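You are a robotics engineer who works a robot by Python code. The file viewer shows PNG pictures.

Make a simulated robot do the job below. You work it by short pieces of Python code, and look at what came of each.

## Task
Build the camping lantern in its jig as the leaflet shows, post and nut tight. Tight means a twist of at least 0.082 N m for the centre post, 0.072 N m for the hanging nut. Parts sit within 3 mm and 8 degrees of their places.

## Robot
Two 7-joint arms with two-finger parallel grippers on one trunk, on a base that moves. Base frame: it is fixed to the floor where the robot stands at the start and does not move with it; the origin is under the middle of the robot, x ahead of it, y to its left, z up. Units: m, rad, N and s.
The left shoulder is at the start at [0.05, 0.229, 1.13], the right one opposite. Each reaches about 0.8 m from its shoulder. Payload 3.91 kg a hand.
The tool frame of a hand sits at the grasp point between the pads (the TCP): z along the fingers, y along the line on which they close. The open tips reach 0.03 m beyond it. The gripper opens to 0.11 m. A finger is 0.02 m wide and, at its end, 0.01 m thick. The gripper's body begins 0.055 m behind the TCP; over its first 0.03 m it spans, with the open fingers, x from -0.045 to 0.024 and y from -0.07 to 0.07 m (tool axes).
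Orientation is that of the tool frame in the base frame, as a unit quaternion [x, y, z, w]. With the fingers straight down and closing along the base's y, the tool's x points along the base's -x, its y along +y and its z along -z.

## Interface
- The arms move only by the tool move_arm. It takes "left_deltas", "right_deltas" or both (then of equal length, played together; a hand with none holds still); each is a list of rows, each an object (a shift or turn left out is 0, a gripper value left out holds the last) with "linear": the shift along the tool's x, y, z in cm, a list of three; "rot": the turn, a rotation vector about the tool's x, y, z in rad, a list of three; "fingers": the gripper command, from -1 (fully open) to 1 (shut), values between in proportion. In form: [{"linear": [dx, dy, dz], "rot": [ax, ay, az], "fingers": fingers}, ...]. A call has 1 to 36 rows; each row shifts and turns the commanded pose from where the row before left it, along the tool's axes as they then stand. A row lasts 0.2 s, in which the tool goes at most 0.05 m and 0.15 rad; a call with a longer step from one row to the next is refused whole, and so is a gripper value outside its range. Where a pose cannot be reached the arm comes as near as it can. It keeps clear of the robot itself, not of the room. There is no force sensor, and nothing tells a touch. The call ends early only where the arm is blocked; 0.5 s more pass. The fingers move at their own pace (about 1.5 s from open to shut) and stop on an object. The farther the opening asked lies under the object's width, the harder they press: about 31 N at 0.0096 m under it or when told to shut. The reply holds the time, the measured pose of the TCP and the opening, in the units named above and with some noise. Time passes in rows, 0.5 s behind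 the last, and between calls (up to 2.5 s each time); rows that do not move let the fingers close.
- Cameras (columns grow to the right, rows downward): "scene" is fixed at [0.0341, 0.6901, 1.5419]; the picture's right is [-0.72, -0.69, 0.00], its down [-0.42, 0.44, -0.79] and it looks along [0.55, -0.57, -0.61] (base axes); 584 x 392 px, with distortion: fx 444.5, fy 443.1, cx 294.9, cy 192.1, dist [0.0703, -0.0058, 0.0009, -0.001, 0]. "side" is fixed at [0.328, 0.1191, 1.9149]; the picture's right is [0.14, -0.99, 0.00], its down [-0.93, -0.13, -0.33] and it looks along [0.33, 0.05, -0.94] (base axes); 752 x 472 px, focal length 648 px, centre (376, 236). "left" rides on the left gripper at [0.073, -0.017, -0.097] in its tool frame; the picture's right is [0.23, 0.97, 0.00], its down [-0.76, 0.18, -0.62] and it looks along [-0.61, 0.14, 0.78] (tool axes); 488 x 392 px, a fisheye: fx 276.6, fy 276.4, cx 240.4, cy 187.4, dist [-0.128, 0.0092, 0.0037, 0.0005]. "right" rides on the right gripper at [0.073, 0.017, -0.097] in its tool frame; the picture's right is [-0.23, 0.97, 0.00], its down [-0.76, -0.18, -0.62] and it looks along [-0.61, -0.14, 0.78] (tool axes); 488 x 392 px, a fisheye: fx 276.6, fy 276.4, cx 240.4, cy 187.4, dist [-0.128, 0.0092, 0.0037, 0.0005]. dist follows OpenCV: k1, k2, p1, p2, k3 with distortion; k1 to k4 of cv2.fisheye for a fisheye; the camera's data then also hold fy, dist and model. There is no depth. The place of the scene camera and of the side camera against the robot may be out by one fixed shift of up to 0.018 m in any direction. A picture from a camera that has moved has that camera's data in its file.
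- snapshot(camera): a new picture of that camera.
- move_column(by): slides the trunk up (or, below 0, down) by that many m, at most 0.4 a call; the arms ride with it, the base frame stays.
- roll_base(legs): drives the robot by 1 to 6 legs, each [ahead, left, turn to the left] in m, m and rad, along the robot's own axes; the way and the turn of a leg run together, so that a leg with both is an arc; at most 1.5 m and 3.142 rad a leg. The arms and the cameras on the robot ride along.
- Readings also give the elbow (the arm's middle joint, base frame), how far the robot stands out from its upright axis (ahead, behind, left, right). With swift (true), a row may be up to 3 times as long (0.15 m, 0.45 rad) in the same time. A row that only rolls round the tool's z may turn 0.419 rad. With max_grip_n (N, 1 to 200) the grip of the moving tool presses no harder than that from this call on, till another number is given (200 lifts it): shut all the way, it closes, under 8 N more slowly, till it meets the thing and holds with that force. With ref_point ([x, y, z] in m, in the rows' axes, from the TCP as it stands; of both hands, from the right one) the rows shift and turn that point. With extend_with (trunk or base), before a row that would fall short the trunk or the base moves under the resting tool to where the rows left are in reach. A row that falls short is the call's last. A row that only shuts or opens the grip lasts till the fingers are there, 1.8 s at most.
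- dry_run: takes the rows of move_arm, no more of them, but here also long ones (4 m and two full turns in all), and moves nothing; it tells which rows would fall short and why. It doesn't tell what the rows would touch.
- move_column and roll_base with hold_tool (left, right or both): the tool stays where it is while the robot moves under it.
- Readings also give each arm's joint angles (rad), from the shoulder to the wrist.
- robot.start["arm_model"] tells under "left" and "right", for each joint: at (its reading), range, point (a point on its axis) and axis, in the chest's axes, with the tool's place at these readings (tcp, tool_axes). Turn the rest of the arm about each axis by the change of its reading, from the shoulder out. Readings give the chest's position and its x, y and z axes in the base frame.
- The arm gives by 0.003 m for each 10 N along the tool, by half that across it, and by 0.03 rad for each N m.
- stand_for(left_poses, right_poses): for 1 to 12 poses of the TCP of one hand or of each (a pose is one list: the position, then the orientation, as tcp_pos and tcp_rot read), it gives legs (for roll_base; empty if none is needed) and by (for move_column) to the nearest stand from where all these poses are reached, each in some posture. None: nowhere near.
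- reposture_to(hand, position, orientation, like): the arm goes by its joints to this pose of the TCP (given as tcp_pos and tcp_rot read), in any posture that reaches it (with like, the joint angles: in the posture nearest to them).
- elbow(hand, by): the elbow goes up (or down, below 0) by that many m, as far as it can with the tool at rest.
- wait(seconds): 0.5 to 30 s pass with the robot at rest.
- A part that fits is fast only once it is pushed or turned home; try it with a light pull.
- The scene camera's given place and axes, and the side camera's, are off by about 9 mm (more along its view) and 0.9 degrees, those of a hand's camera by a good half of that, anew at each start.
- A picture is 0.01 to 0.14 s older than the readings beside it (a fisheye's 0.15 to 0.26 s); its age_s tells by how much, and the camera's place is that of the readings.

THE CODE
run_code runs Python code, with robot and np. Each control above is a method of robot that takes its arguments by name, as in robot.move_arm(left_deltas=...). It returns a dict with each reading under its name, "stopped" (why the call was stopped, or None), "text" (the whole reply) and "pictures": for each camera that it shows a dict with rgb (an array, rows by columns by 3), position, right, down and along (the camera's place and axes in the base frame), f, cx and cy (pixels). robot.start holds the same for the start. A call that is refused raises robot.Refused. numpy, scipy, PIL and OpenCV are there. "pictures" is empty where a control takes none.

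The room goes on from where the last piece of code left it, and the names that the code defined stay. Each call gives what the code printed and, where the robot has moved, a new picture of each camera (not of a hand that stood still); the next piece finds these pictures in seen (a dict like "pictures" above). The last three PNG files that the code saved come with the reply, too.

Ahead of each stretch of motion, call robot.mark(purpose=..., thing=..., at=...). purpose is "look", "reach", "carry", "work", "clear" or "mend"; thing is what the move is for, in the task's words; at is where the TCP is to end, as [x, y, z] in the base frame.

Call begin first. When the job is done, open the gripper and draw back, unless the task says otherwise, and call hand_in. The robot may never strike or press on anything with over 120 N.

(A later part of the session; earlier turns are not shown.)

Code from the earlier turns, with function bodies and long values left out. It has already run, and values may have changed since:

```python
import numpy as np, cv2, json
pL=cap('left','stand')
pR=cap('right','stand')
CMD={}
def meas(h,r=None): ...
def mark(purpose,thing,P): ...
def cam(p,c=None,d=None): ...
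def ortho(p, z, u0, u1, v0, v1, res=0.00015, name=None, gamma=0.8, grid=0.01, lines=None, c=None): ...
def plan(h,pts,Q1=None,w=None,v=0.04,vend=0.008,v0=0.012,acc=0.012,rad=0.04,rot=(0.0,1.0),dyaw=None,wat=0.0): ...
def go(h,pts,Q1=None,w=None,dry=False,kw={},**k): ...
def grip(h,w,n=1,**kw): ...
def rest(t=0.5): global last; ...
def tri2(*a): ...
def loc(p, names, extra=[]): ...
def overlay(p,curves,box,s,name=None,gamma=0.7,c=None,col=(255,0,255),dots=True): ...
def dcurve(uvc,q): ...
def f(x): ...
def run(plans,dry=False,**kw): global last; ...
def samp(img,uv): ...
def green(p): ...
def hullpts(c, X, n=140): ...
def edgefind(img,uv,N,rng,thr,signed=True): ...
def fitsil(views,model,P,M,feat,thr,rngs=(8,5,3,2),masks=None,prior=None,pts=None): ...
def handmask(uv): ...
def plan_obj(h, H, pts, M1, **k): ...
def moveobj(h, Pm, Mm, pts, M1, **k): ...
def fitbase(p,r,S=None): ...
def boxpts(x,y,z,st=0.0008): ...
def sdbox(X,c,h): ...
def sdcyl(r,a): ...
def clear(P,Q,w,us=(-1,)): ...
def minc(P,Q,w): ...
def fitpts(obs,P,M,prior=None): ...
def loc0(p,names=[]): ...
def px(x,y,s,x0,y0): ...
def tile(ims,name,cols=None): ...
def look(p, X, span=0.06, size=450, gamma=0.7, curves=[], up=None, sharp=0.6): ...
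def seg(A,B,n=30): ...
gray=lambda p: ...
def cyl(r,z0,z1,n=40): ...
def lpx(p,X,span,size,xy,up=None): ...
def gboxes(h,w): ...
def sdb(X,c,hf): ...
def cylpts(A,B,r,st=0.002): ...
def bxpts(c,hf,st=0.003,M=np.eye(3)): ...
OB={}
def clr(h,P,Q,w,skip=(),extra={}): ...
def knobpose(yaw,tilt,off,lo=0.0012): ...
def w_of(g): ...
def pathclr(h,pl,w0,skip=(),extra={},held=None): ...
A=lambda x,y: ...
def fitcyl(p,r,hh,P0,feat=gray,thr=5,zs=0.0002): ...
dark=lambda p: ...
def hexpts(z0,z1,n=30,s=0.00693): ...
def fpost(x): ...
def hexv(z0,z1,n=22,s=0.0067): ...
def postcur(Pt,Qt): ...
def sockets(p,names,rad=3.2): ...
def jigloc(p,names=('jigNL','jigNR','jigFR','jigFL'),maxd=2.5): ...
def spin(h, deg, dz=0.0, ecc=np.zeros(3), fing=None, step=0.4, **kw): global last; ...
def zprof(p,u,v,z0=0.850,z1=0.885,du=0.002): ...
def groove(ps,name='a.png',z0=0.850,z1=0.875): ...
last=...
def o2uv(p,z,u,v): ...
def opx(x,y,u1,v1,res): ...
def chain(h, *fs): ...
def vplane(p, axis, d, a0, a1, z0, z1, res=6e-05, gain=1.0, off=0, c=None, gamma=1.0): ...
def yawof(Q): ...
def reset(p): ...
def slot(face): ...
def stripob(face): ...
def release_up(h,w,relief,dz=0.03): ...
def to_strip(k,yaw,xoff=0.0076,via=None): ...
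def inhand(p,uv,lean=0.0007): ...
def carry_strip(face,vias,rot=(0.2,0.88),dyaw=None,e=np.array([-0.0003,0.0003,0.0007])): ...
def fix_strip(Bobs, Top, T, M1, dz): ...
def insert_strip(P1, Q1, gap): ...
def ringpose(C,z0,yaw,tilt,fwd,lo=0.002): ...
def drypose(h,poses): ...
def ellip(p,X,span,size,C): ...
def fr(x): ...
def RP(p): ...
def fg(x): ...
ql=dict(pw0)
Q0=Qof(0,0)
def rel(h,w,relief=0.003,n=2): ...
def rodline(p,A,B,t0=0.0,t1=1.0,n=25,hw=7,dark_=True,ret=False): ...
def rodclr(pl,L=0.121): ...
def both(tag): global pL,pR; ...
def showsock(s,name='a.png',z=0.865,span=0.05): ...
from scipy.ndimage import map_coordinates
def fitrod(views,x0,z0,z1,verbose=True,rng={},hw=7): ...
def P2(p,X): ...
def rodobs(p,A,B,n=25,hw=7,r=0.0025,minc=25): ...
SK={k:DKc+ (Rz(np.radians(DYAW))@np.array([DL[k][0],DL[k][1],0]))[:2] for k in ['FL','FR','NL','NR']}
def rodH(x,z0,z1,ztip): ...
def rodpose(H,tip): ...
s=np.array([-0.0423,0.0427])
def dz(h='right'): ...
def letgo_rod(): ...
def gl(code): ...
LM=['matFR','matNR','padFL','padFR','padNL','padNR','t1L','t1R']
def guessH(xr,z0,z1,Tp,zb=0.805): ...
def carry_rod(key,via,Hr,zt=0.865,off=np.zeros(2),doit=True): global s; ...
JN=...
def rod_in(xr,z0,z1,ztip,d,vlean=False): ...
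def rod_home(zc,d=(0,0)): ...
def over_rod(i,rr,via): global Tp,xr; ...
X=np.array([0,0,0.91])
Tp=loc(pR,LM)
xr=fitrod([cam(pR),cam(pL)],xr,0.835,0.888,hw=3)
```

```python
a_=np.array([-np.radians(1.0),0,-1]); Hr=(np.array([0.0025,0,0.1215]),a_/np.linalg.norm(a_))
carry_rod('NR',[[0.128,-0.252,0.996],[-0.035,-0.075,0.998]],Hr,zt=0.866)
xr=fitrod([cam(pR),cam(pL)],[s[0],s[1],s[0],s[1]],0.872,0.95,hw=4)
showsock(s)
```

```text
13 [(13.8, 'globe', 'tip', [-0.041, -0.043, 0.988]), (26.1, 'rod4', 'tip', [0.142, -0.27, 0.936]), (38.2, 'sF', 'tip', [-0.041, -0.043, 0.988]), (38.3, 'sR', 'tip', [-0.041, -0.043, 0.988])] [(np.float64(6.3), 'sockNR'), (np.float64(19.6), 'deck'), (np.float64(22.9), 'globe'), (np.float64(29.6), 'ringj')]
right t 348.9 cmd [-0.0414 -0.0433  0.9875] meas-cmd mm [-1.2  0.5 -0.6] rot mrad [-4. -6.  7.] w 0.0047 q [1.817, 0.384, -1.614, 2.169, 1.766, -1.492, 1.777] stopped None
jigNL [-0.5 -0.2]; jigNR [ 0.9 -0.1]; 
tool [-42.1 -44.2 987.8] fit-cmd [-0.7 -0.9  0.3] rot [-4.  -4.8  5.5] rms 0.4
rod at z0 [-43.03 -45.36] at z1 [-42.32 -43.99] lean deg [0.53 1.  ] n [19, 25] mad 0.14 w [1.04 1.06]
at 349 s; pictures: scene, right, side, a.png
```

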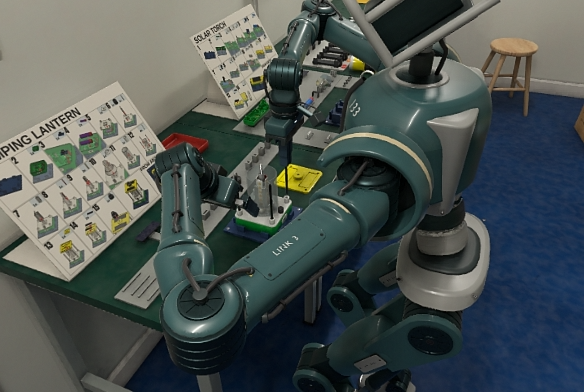

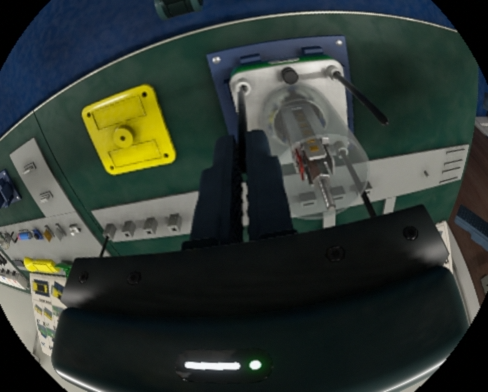

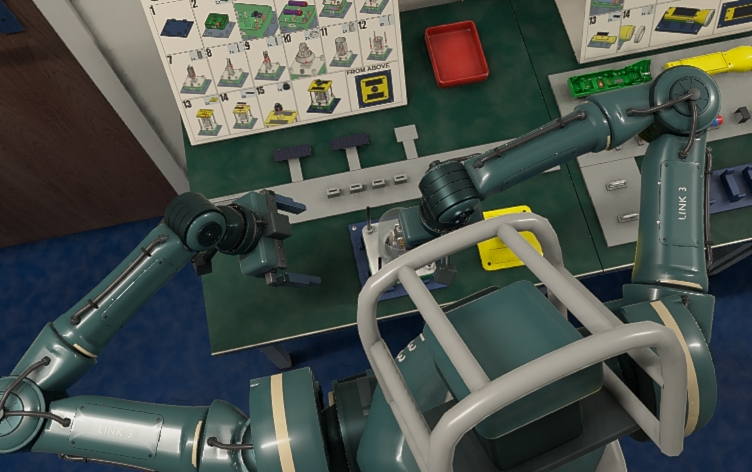

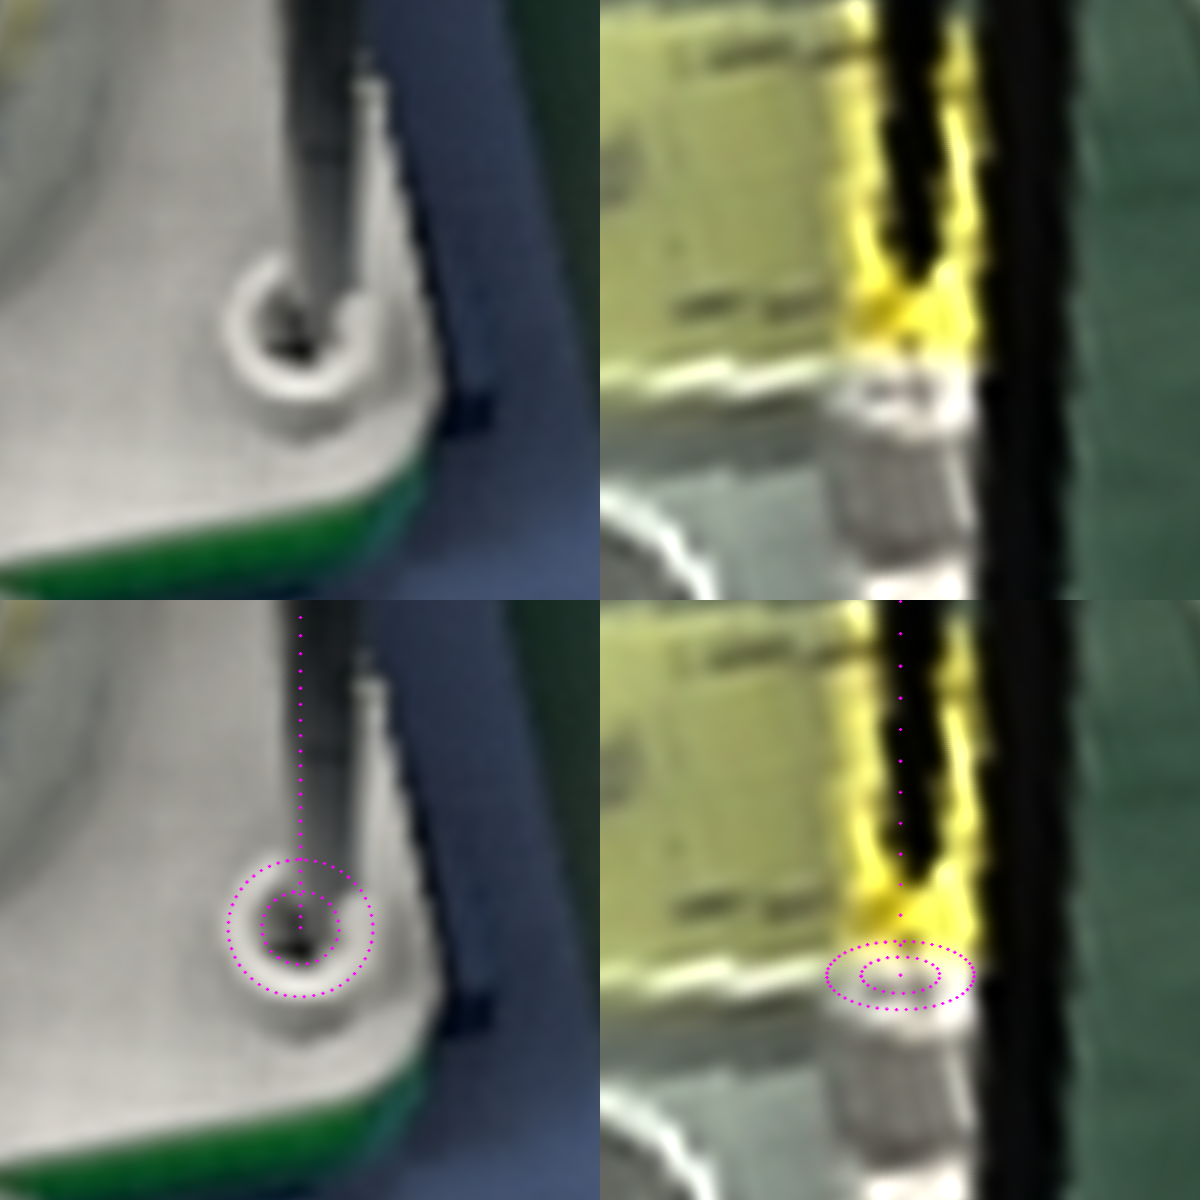

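```python
x_=xr.copy(); x_[3]=x_[1]+0.65*(x_[3]-x_[1])
rod_in(x_,0.872,0.95,0.8655,[0.0013,0.0021],vlean=True)
jigloc(pR,JN['NR'])
xr=fitrod([cam(pR),cam(pL)],[s[0],s[1],s[0],s[1]],0.866,0.935,hw=3)
showsock(s)
```

```text
right t 350.9 cmd [-0.0413 -0.0426  0.9736] meas-cmd mm [-0.1  1.1 -0.7] rot mrad [-8. -0.  5.] w 0.0047 q [1.789, 0.382, -1.641, 2.178, 1.717, -1.466, 1.787] stopped None
give 0.0733861211352771
jigNL [-0.4  0.1]; jigNR [1.3 0.2]; 
tool [-41.5 -42.6 974.3] fit-cmd [-0.2 -0.   0.8] rot [-6.7  1.2  4.4] rms 0.5
rod at z0 [-42.15 -42.54] at z1 [-41.85 -42.28] lean deg [0.25 0.22] n [20, 25] mad 0.15 w [1.12 1.07]
at 351 s; pictures: scene, right, side, a.png
```

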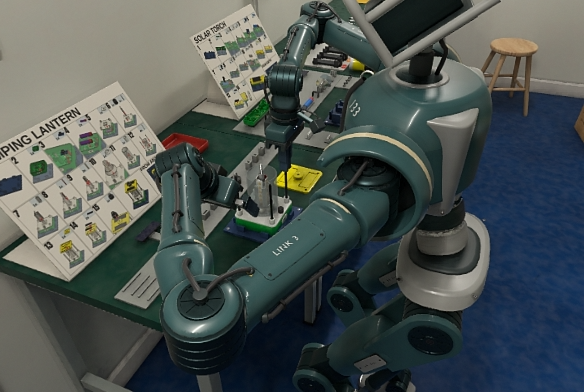

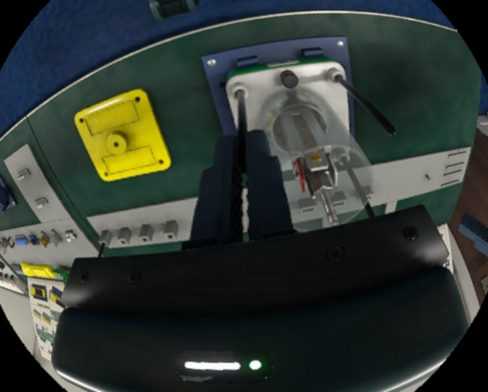

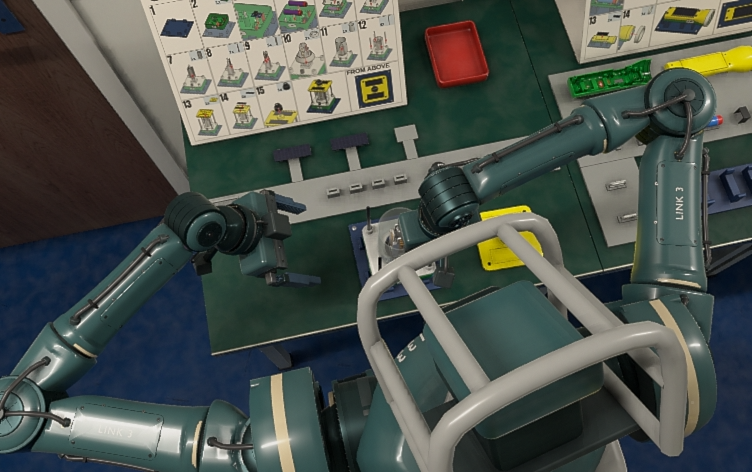

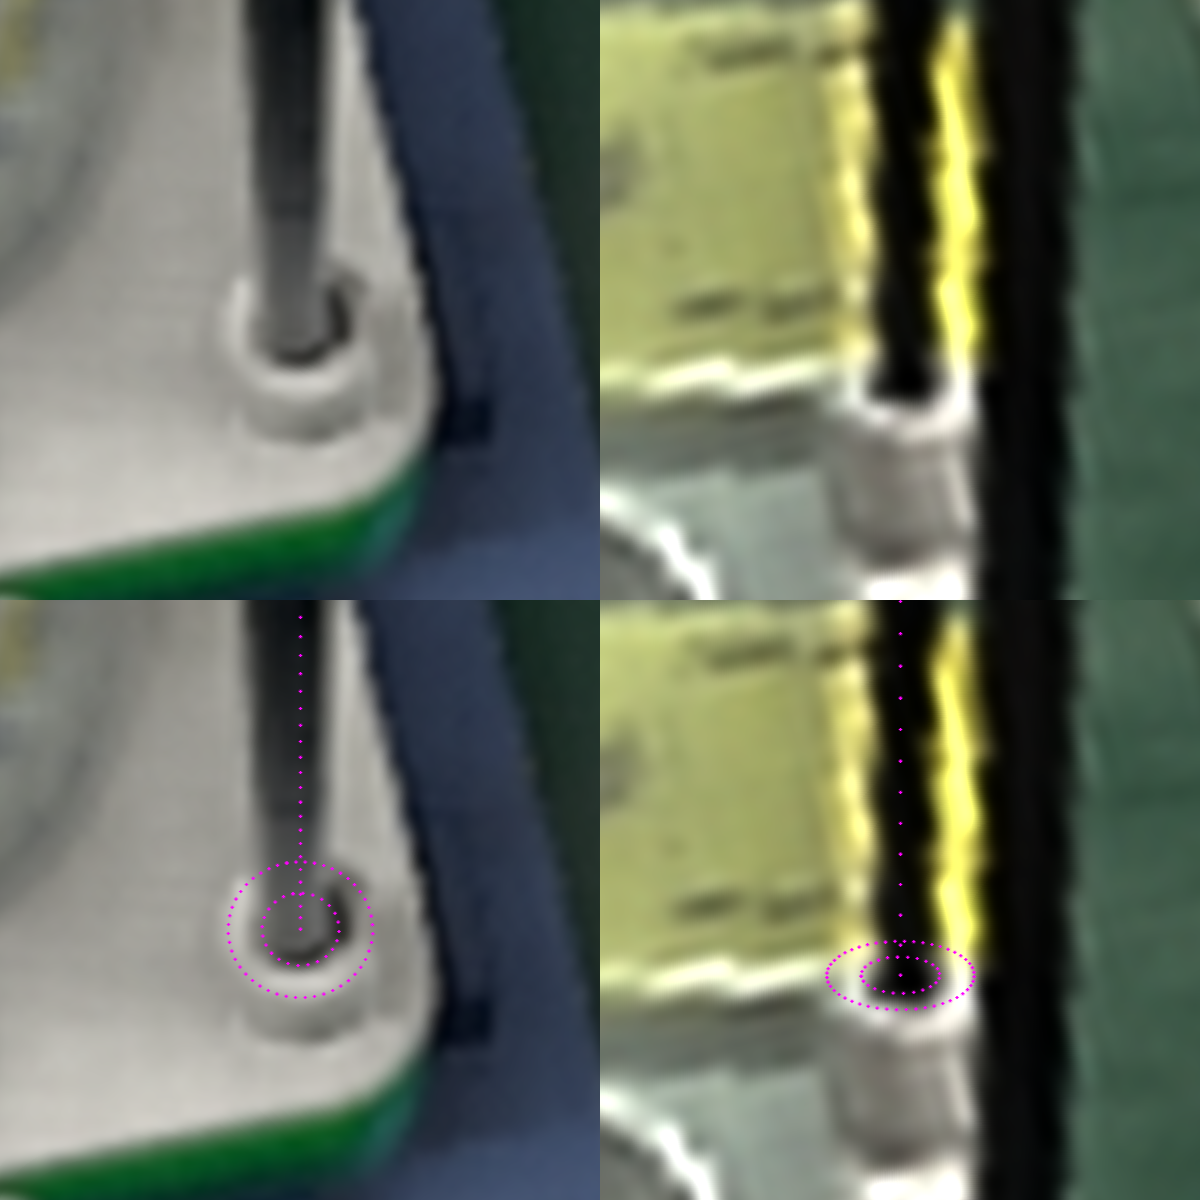

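```python
z=rod_home(0.9605,(0.0001,-0.0006))
both('rod 3 pressed'); jigloc(pR,JN['NR'])
xr=fitrod([cam(pR),cam(pL)],[s[0],s[1],s[0],s[1]],0.866,0.925,hw=3)
if 0.9635<z<0.9665:
    letgo_rod()
    both('rod 3 released'); jigloc(pR,JN['NR'])
    xr=fitrod([cam(pR),cam(pL)],[s[0],s[1],s[0],s[1]],0.866,0.945,hw=3)
    OB['rNR']=np.array([[s[0],s[1],z] for z in np.linspace(0.85,0.957,50)])
    if abs(xr[2]-xr[0])<0.002 and abs(xr[3]-xr[1])<0.002:
        over_rod(4,[0.1424,-0.3120],[[-0.02,-0.08,1.018],[0.12,-0.275,1.008]])
X=np.array([0,0,0.91])
tile([look(pL,X,span=0.17,size=800,gamma=1.2,up=np.array([0,0,1.])),ortho(pR,0.8265,0.105,0.185,-0.34,-0.26,res=0.0001,name=None,gamma=0.9,grid=0.01)],'a.png')
```

```text
right t 352.1 cmd [-0.0412 -0.0432  0.9605] meas-cmd mm [-1.3  0.9  4.1] rot mrad [-7. -5.  5.] w 0.0047 q [1.773, 0.382, -1.658, 2.183, 1.688, -1.456, 1.794] stopped None
z 0.9646 give 4.0999999999999925
jigNL [-0.1 -0.5]; jigNR [ 1.5 -0.7]; jigFR [0.8 3.4]; 
tool [-42.1 -43.6 964.8] fit-cmd [-0.9 -0.5  4.3] rot [-5.4 -4.2  3.7] rms 1.52
rod at z0 [-41.3  -44.05] at z1 [-41.16 -43.56] lean deg [0.13 0.48] n [21, 25] mad 0.12 w [1.13 1.04]
right t 353.7 cmd [-0.0417 -0.0432  1.012 ] meas-cmd mm [-2.   0.9  0.4] rot mrad [ 2. -2.  5.] w 0.0137 q [1.847, 0.4, -1.555, 2.164, 1.819, -1.524, 1.766] stopped None
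jigNL [ 1.9 -0.2]; jigNR [ 0.7 -0. ]; jigFR [0.5 1.6]; 
tool [ -42.9  -43.6 1011.4] fit-cmd [-1.2 -0.4 -0.6] rot [ 1.5 -1.4  4.4] rms 0.59
rod at z0 [-41.67 -43.5 ] at z1 [-41.54 -42.96] lean deg [0.09 0.39] n [25, 25] mad 0.14 w [1.04 1.05]
[(12.5, 'rod4', 'tip', [0.142, -0.312, 0.956]), (27.0, 'rNR', 'tip', [-0.033, -0.057, 1.014]), (38.2, 'globe', 'tip', [-0.033, -0.057, 1.014]), (43.4, 'post', 'tip', [-0.033, -0.057, 1.014])]
right t 356.2 cmd [ 0.1424 -0.312   0.956 ] meas-cmd mm [1.2 2.8 0.4] rot mrad [-0. -2.  7.] w 0.0195 q [1.709, 0.974, -1.695, 1.67, 1.642, -1.552, 0.695] stopped None
matFR [0. 0.]; matNR [-0.3 -1.7]; padFL [ 1.9 -0.3]; padFR [ 0. -0.]; padNL [ 1.7 -0.4]; padNR [-0. -0.]; t1L [ 0.6 -0.8]; t1R [ 0.9 -0.7]; 
tool [ 143.7 -310.5  955.8] fit-cmd [ 1.3  1.5 -0.2] rot [-4.2 -3.9  5.4] rms 0.6
rod at z0 [ 142.11 -310.99] at z1 [ 143.03 -312.1 ] lean deg [ 0.73 -0.88] n [20, 21] mad 0.12 w [1.16 0.85]
rod rel tool: foot [-1.6314 -0.5141] top [-0.7042 -1.6308]
at 357 s; pictures: scene, right, side, a.png
```

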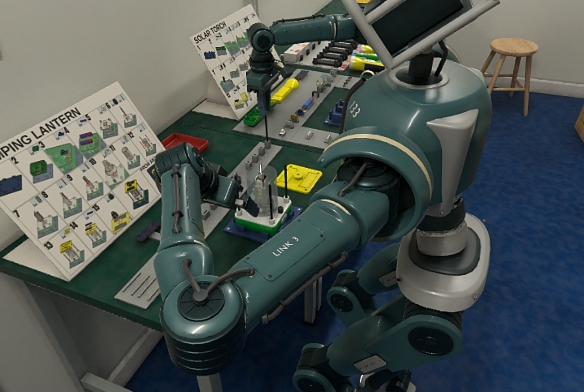

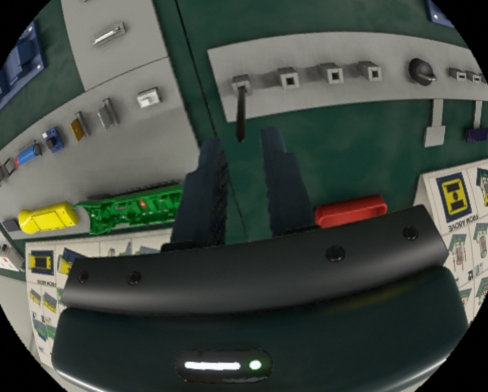

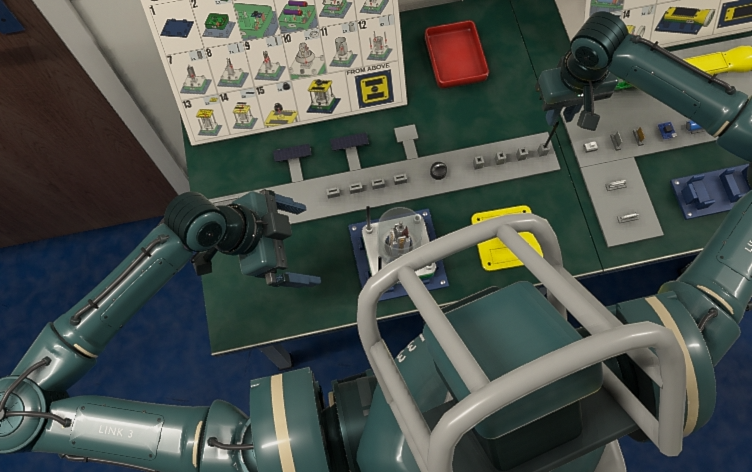

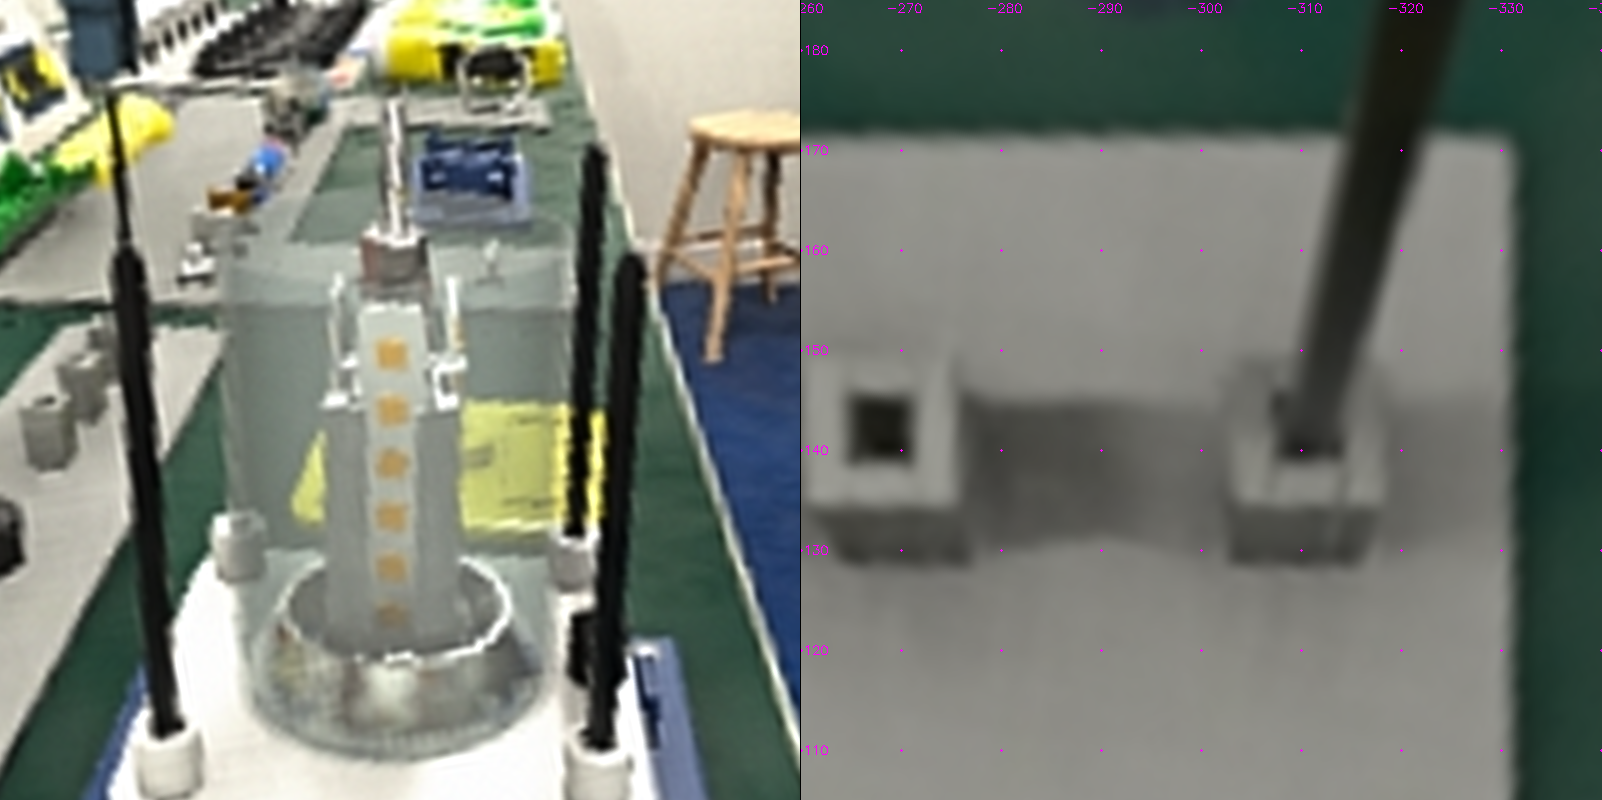

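```python
go('right',[[0.1420,-0.3121,0.9255]],Q0,v=0.015,vend=0.005)
grip('right',0)
both('rod 4 gripped'); Tp=loc(pR,LM)
OB.pop('rod4',None)
if 0.0035<last['right_width']<0.006:
    a_=np.array([-np.radians(1.4),0,-1]); Hr=(np.array([0.0033,0,0.1215]),a_/np.linalg.norm(a_))
    SK['FR']=SK['FR']+[0.0006,0]
    carry_rod('FR',[[0.134,-0.29,0.996],[0.058,-0.08,0.998]],Hr,zt=0.866)
    xr=fitrod([cam(pR),cam(pL)],[s[0],s[1],s[0],s[1]],0.872,0.95,hw=4)
    showsock(s)
```

```text
right t 357.7 cmd [ 0.142  -0.3121  0.9255] meas-cmd mm [ 0.6  2.1 -1.1] rot mrad [-2. -2.  7.] w 0.0195 q [1.649, 0.979, -1.71, 1.681, 1.6, -1.491, 0.702] stopped None
right t 358.5 cmd [ 0.142  -0.3121  0.9255] meas-cmd mm [ 0.7  2.4 -1.1] rot mrad [-1. -4.  7.] w 0.0048 q [1.648, 0.979, -1.71, 1.681, 1.6, -1.491, 0.702] stopped None
matFR [ 0. -0.]; matNR [-0.3 -0.6]; padFL [0. 0.]; padFR [ 0. -0.]; padNL [0. 0.]; padNR [0. 0.]; t1L [ 0.6 -0.1]; t1R [0.7 0.1]; 
tool [ 142.4 -310.7  925.1] fit-cmd [ 0.4  1.4 -0.4] rot [-2.1 -4.9  5.9] rms 0.22
13 [(14.6, 'globe', 'tip', [0.045, -0.043, 0.988]), (38.8, 'sB', 'tip', [0.045, -0.043, 0.988]), (39.3, 'sR', 'tip', [0.045, -0.043, 0.988]), (41.1, 'post', 'tip', [0.045, -0.043, 0.988])] [(np.float64(6.7), 'sockFR'), (np.float64(19.5), 'deck'), (np.float64(23.5), 'globe'), (np.float64(29.9), 'ringj')]
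right t 361.7 cmd [ 0.0453 -0.0425  0.9875] meas-cmd mm [-2.1  1.1 -1.3] rot mrad [ 1. -4.  5.] w 0.0048 q [1.761, 0.387, -1.621, 1.894, 1.717, -1.534, 1.506] stopped None
jigFR [0.  0.4]; 
tool [ 43.9 -42.4 987.3] fit-cmd [-1.4  0.1 -0.2] rot [ 0.4 -4.7  4. ] rms 0.07
rod at z0 [ 51.62 -42.83] at z1 [ 45.13 -42.65] lean deg [-4.77  0.13] n [6, 13] mad 0.2 w [1.06 0.85]
at 362 s; pictures: scene, right, side, a.png
```

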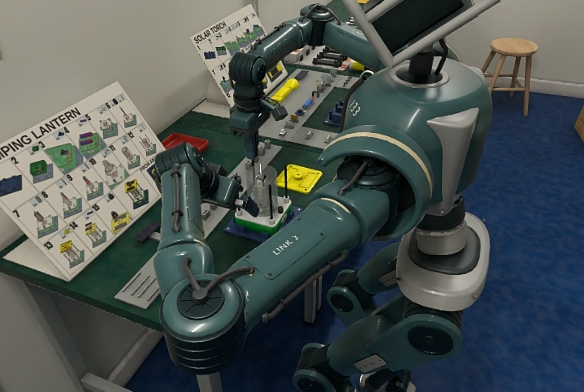

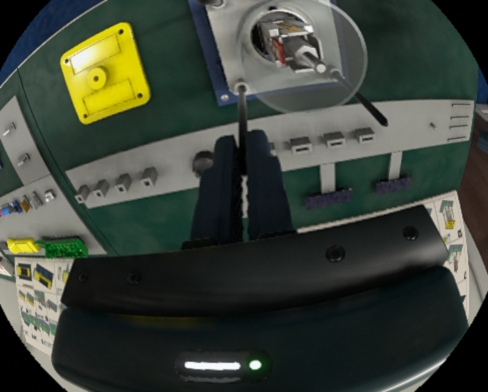

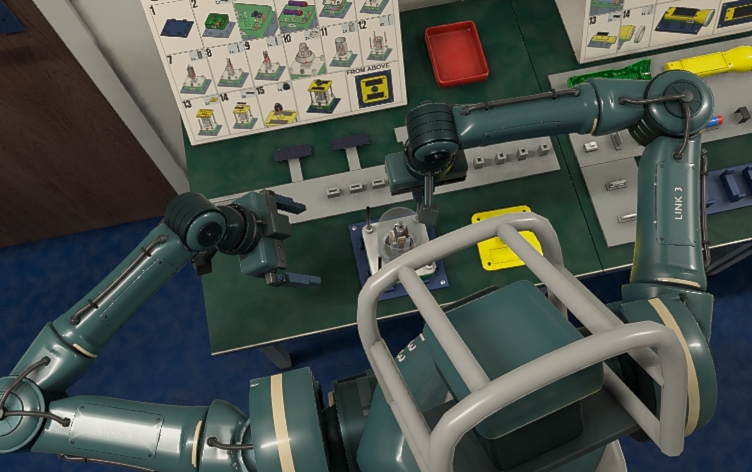

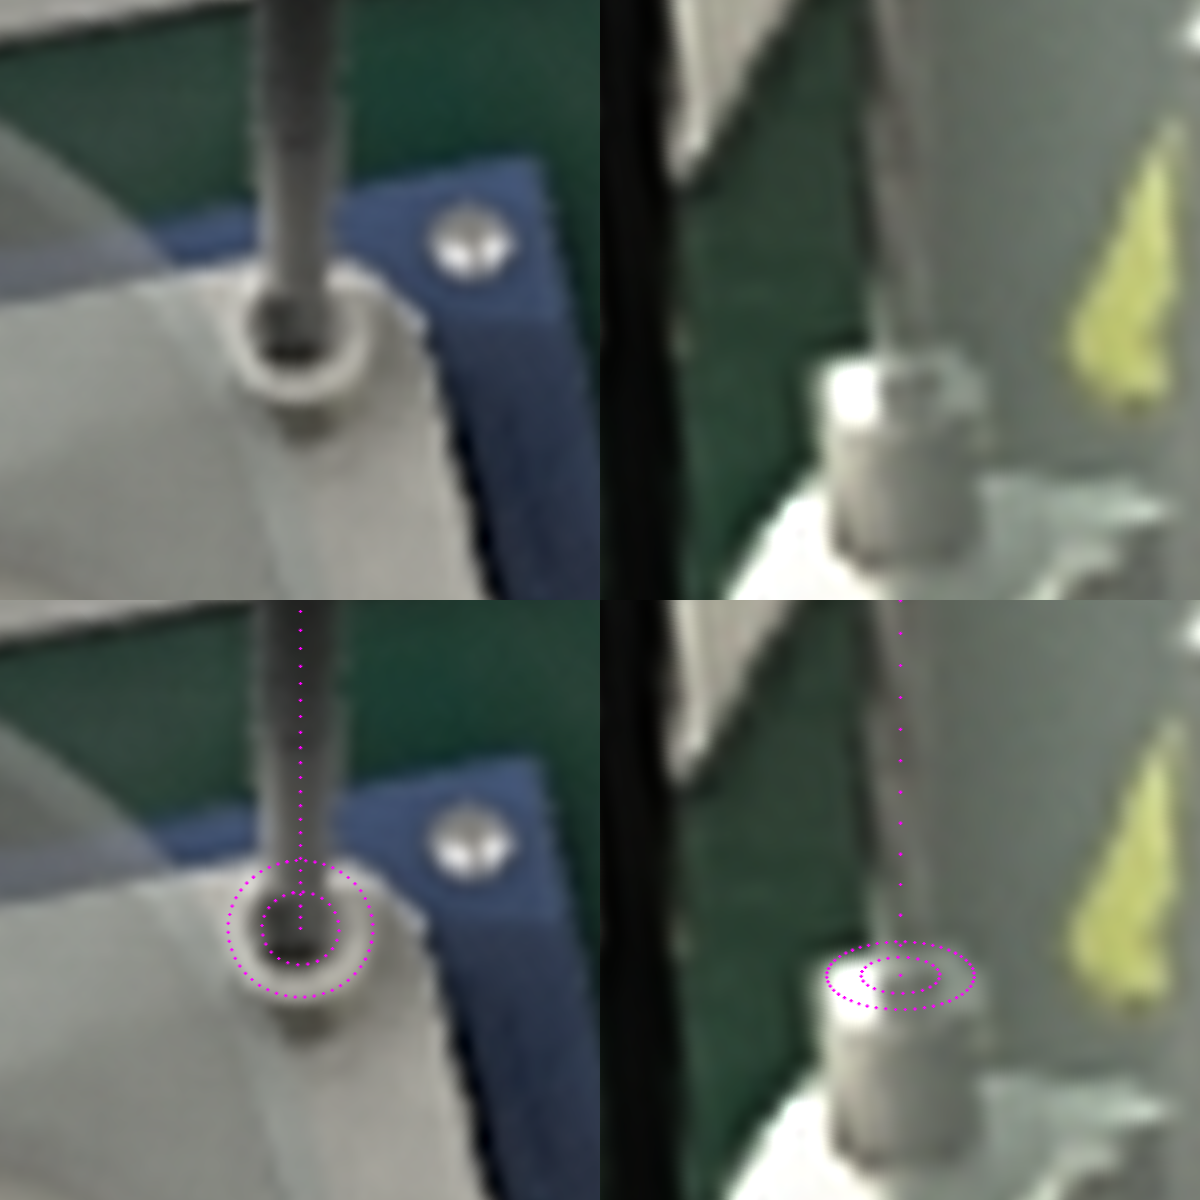

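```python
A_=pL['rgb'].astype(float); B_=ql['rgb'].astype(float)
gA=A_.mean(2); gB=B_.mean(2); gain=np.median(gA[60:130,140:230]/np.maximum(gB[60:130,140:230],1)); print(gain)
D=np.clip(180+(gA-gain*gB)*3,0,255).astype(np.uint8)
pD_=dict(pL); pD_['rgb']=np.dstack([D]*3)
X=np.array([s[0],s[1],0.905]); cur=[seg(np.array([s[0],s[1],0.858]),np.array([s[0],s[1],0.955]))]
tile([look(pL,X,span=0.12,size=800,gamma=1.0,up=np.array([0,0,1.])),look(pD_,X,span=0.12,size=800,gamma=1.0,curves=cur,up=np.array([0,0,1.]))],'a.png')
xr=fitrod([cam(pR),cam(pD_)],[s[0],s[1],s[0],s[1]],0.872,0.95,hw=3)
```

```text
0.9550173010380624
rod at z0 [ 46.98 -42.03] at z1 [ 45.08 -42.55] lean deg [-1.4  -0.38] n [5, 19] mad 0.24 w [1.03 0.87]
at 362 s; pictures: a.png
```

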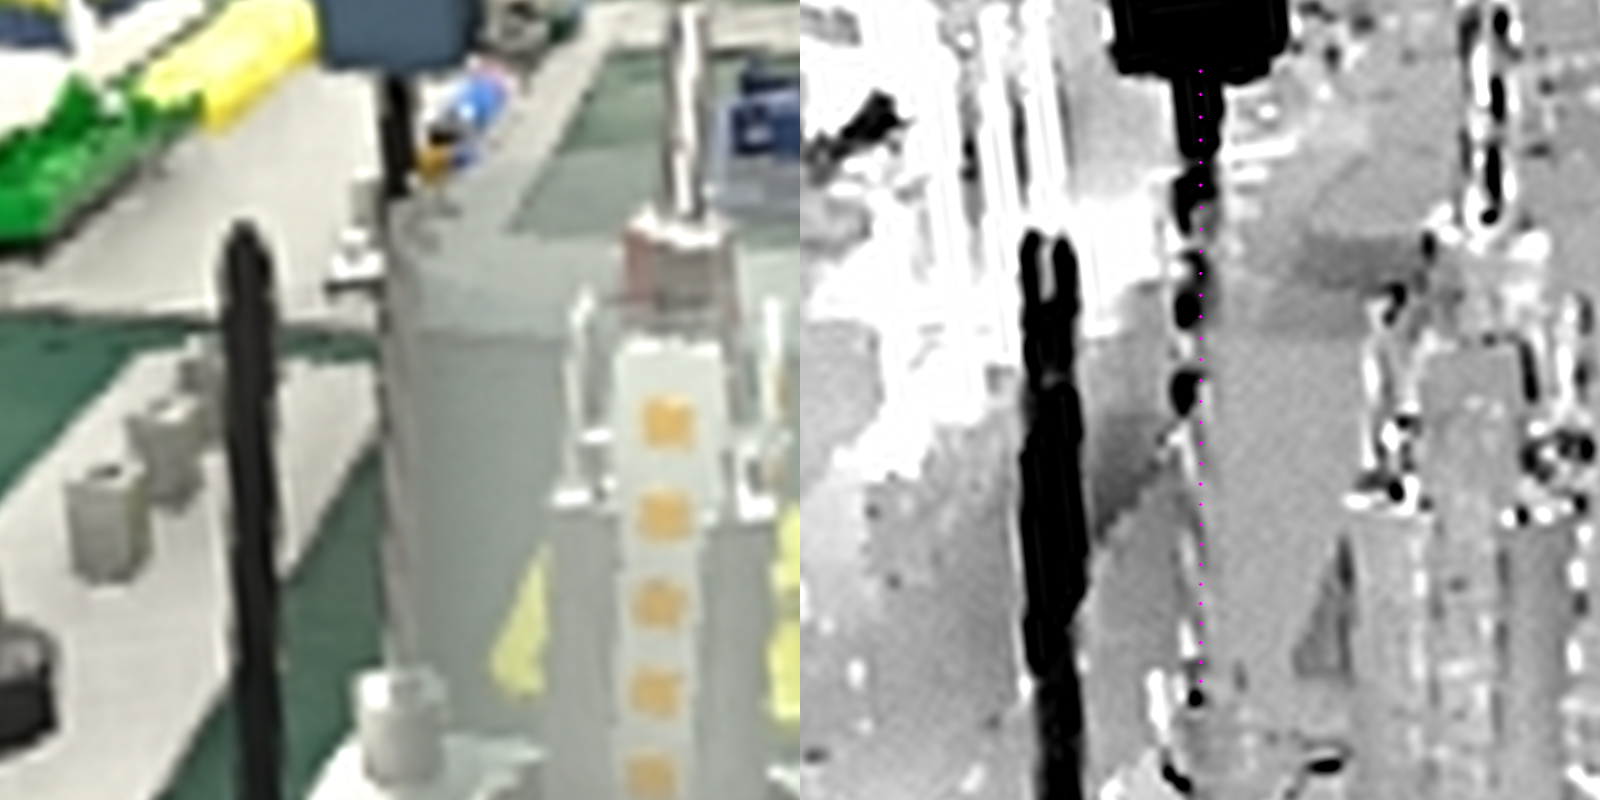

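```python
ims=[robot.snapshot(camera='left')['pictures']['left']['rgb'].astype(float) for _ in range(16)]
A_=np.mean(ims,0)
c=cam(pL)
us=np.arange(0.056,0.034,-0.0001); zs=np.arange(0.96,0.85,-0.0002)
UU,ZZ=np.meshgrid(us,zs); q=P2(c,np.stack([UU,UU*0+s[1],ZZ],-1).reshape(-1,3))
V=np.stack([map_coordinates(A_[...,ch],[q[:,1],q[:,0]],order=3) for ch in range(3)],-1).reshape(len(zs),len(us),3)
ch=V[...,1]-V[...,0]
def nrm(x,a,b): return np.dstack([np.clip((x-a)/(b-a)*255,0,255).astype(np.uint8)]*3)
i1=np.clip((V-60)*2.2,0,255).astype(np.uint8); i2=nrm(ch,-3,14); i3=nrm(V[...,1],110,160)
k=int(round((0.056-s[0])/0.0001))
for i_ in (i1,i2,i3): i_[::6,k]=(255,0,255)
import cv2
tile([cv2.resize(i_,None,fx=2,fy=2,interpolation=cv2.INTER_CUBIC) for i_ in (i1,i2,i3)],'a.png')
for z0_,z1_ in [(0.869,0.878),(0.878,0.89),(0.89,0.90),(0.915,0.93),(0.94,0.952)]:
    m=(zs>z0_)&(zs<z1_); print(z0_,np.round(ch[m].mean(0)[::10]),np.round(V[m][...,1].mean(0)[::10]))
print(np.round(us[::10]*1000))
```

```text
0.869 [18. 18. 19. 19. 18. 18. 16. 12.  8.  4.  2.  1.  2.  3.  4.  5.  6.  7.  7.  7.  8.  8.] [ 98.  99. 100. 100. 100. 100.  99.  93.  93. 112. 128. 133. 134. 134. 133. 133. 134. 136. 137. 139. 141. 142.]
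0.878 [10. 12. 14. 16. 17. 16. 15. 12.  7.  3.  1.  1.  2.  3.  4.  5.  6.  6.  7.  8.  8.  8.] [104.  95.  92.  93.  95.  96.  95.  92.  97. 111. 124. 129. 133. 135. 134. 133. 134. 136. 138. 139. 141. 143.]
0.89 [-2. -1. -1.  1.  3.  6.  7.  7.  5.  2.  1.  1.  2.  3.  4.  5.  6.  7.  7.  7.  8.  8.] [187. 183. 173. 153. 133. 116. 101.  93.  99. 117. 128. 127. 130. 134. 134. 133. 134. 137. 139. 140. 142. 144.]
0.915 [-1. -1. -0. -1. -1. -1. -1. -1. -1. -1. -1.  0.  2.  3.  4.  5.  6.  6.  6.  6.  6.  6.] [178. 175. 182. 179. 175. 175. 172. 154. 126. 114. 120. 128. 134. 140. 145. 152. 156. 161. 165. 167. 169. 170.]
0.94 [ -2.  -2.  -1.  -1.  -1.  -1.  -2.  -2.  -2.  -1.  -1.  -2.  -3.  -6.  -9. -11. -11.  -8.  -3.   3.  10.  14.] [227. 228. 229. 230. 233. 236. 236. 213. 133.  60.  29.  24.  42.  93. 147. 164. 142. 130. 122. 123. 139. 153.]
[56. 55. 54. 53. 52. 51. 50. 49. 48. 47. 46. 45. 44. 43. 42. 41. 40. 39. 38. 37. 36. 35.]
at 362 s; pictures: a.png
```

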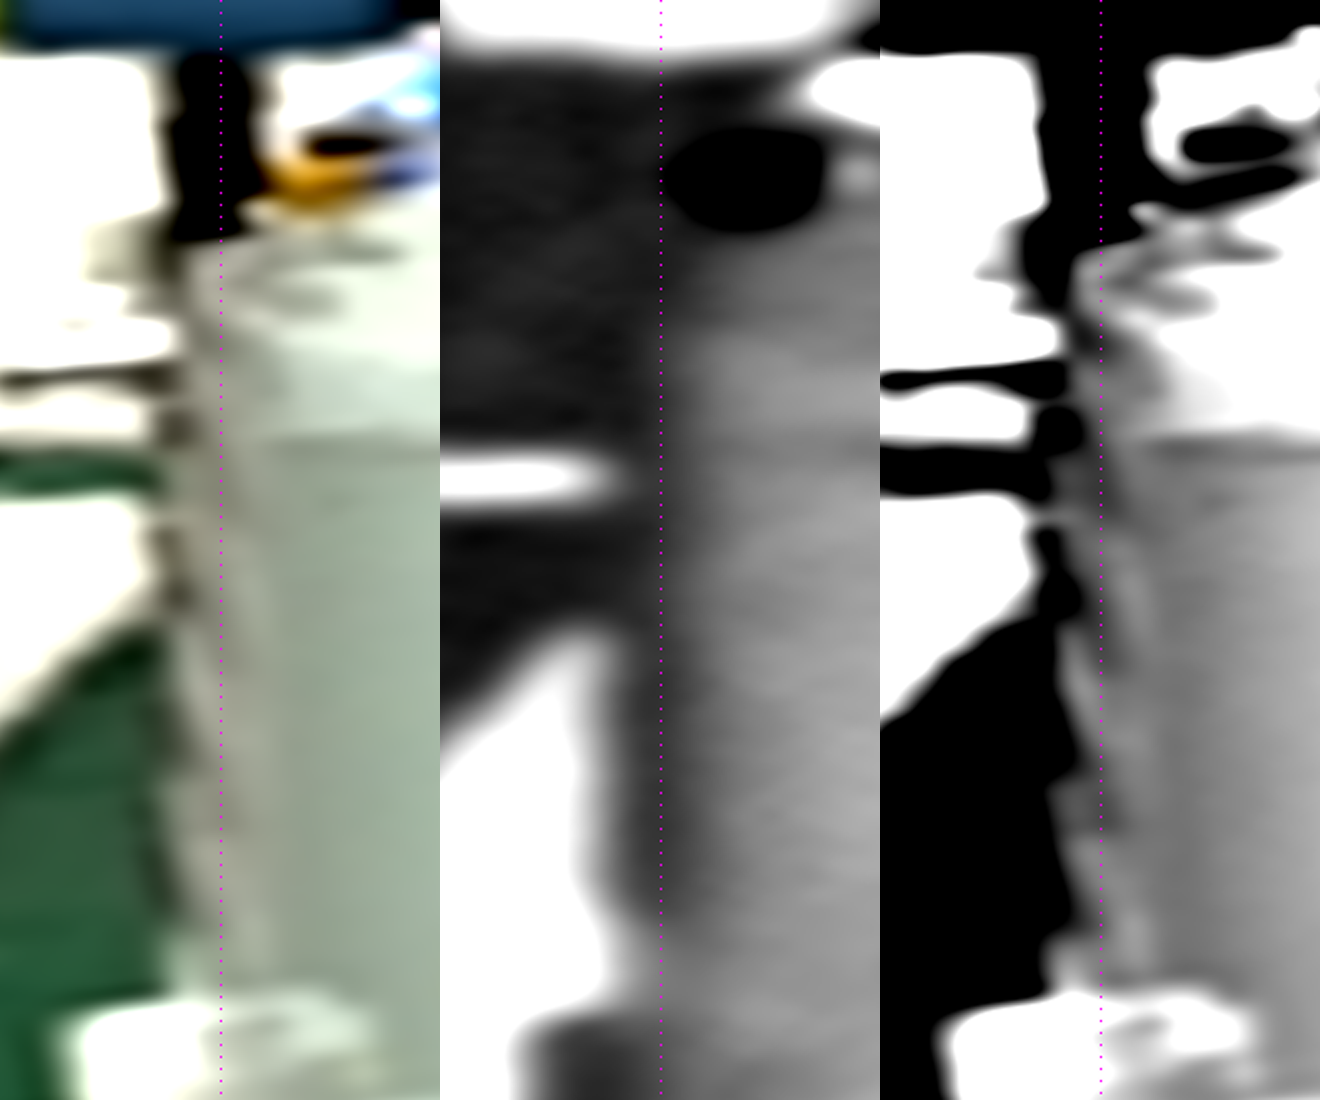

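```python
P,Q=CMD['right']; b0=dz()
go('right',[[P[0]-0.0001,P[1],0.974]],None,v=0.004,v0=0.003,vend=0.003); print('give',dz()-b0)
both('rod 4 half in'); showsock(s,'a.png')
if dz()-b0<2.5:
    z=rod_home(0.9600,(0,0))
    both('rod 4 pressed'); jigloc(pR,JN['FR']); showsock(s,'b.png')
```

```text
right t 363.3 cmd [ 0.0452 -0.0425  0.974 ] meas-cmd mm [ 0.3  1.1 -0.8] rot mrad [ 1. -4.  5.] w 0.0048 q [1.738, 0.386, -1.639, 1.895, 1.688, -1.517, 1.506] stopped None
give 0.544354783346912
right t 364.4 cmd [ 0.0452 -0.0425  0.96  ] meas-cmd mm [-0.9  1.2  2.6] rot mrad [-1. -2.  7.] w 0.0048 q [1.717, 0.384, -1.651, 1.895, 1.667, -1.503, 1.51] stopped None
z 0.9626 give 2.6000000000000467
jigFR [ 0.3 -0.7]; 
tool [ 44.6 -42.6 963.9] fit-cmd [-0.6 -0.   3.9] rot [-1.  -2.7  4.6] rms 0.12
at 364 s; pictures: scene, right, side, a.png, b.png
```

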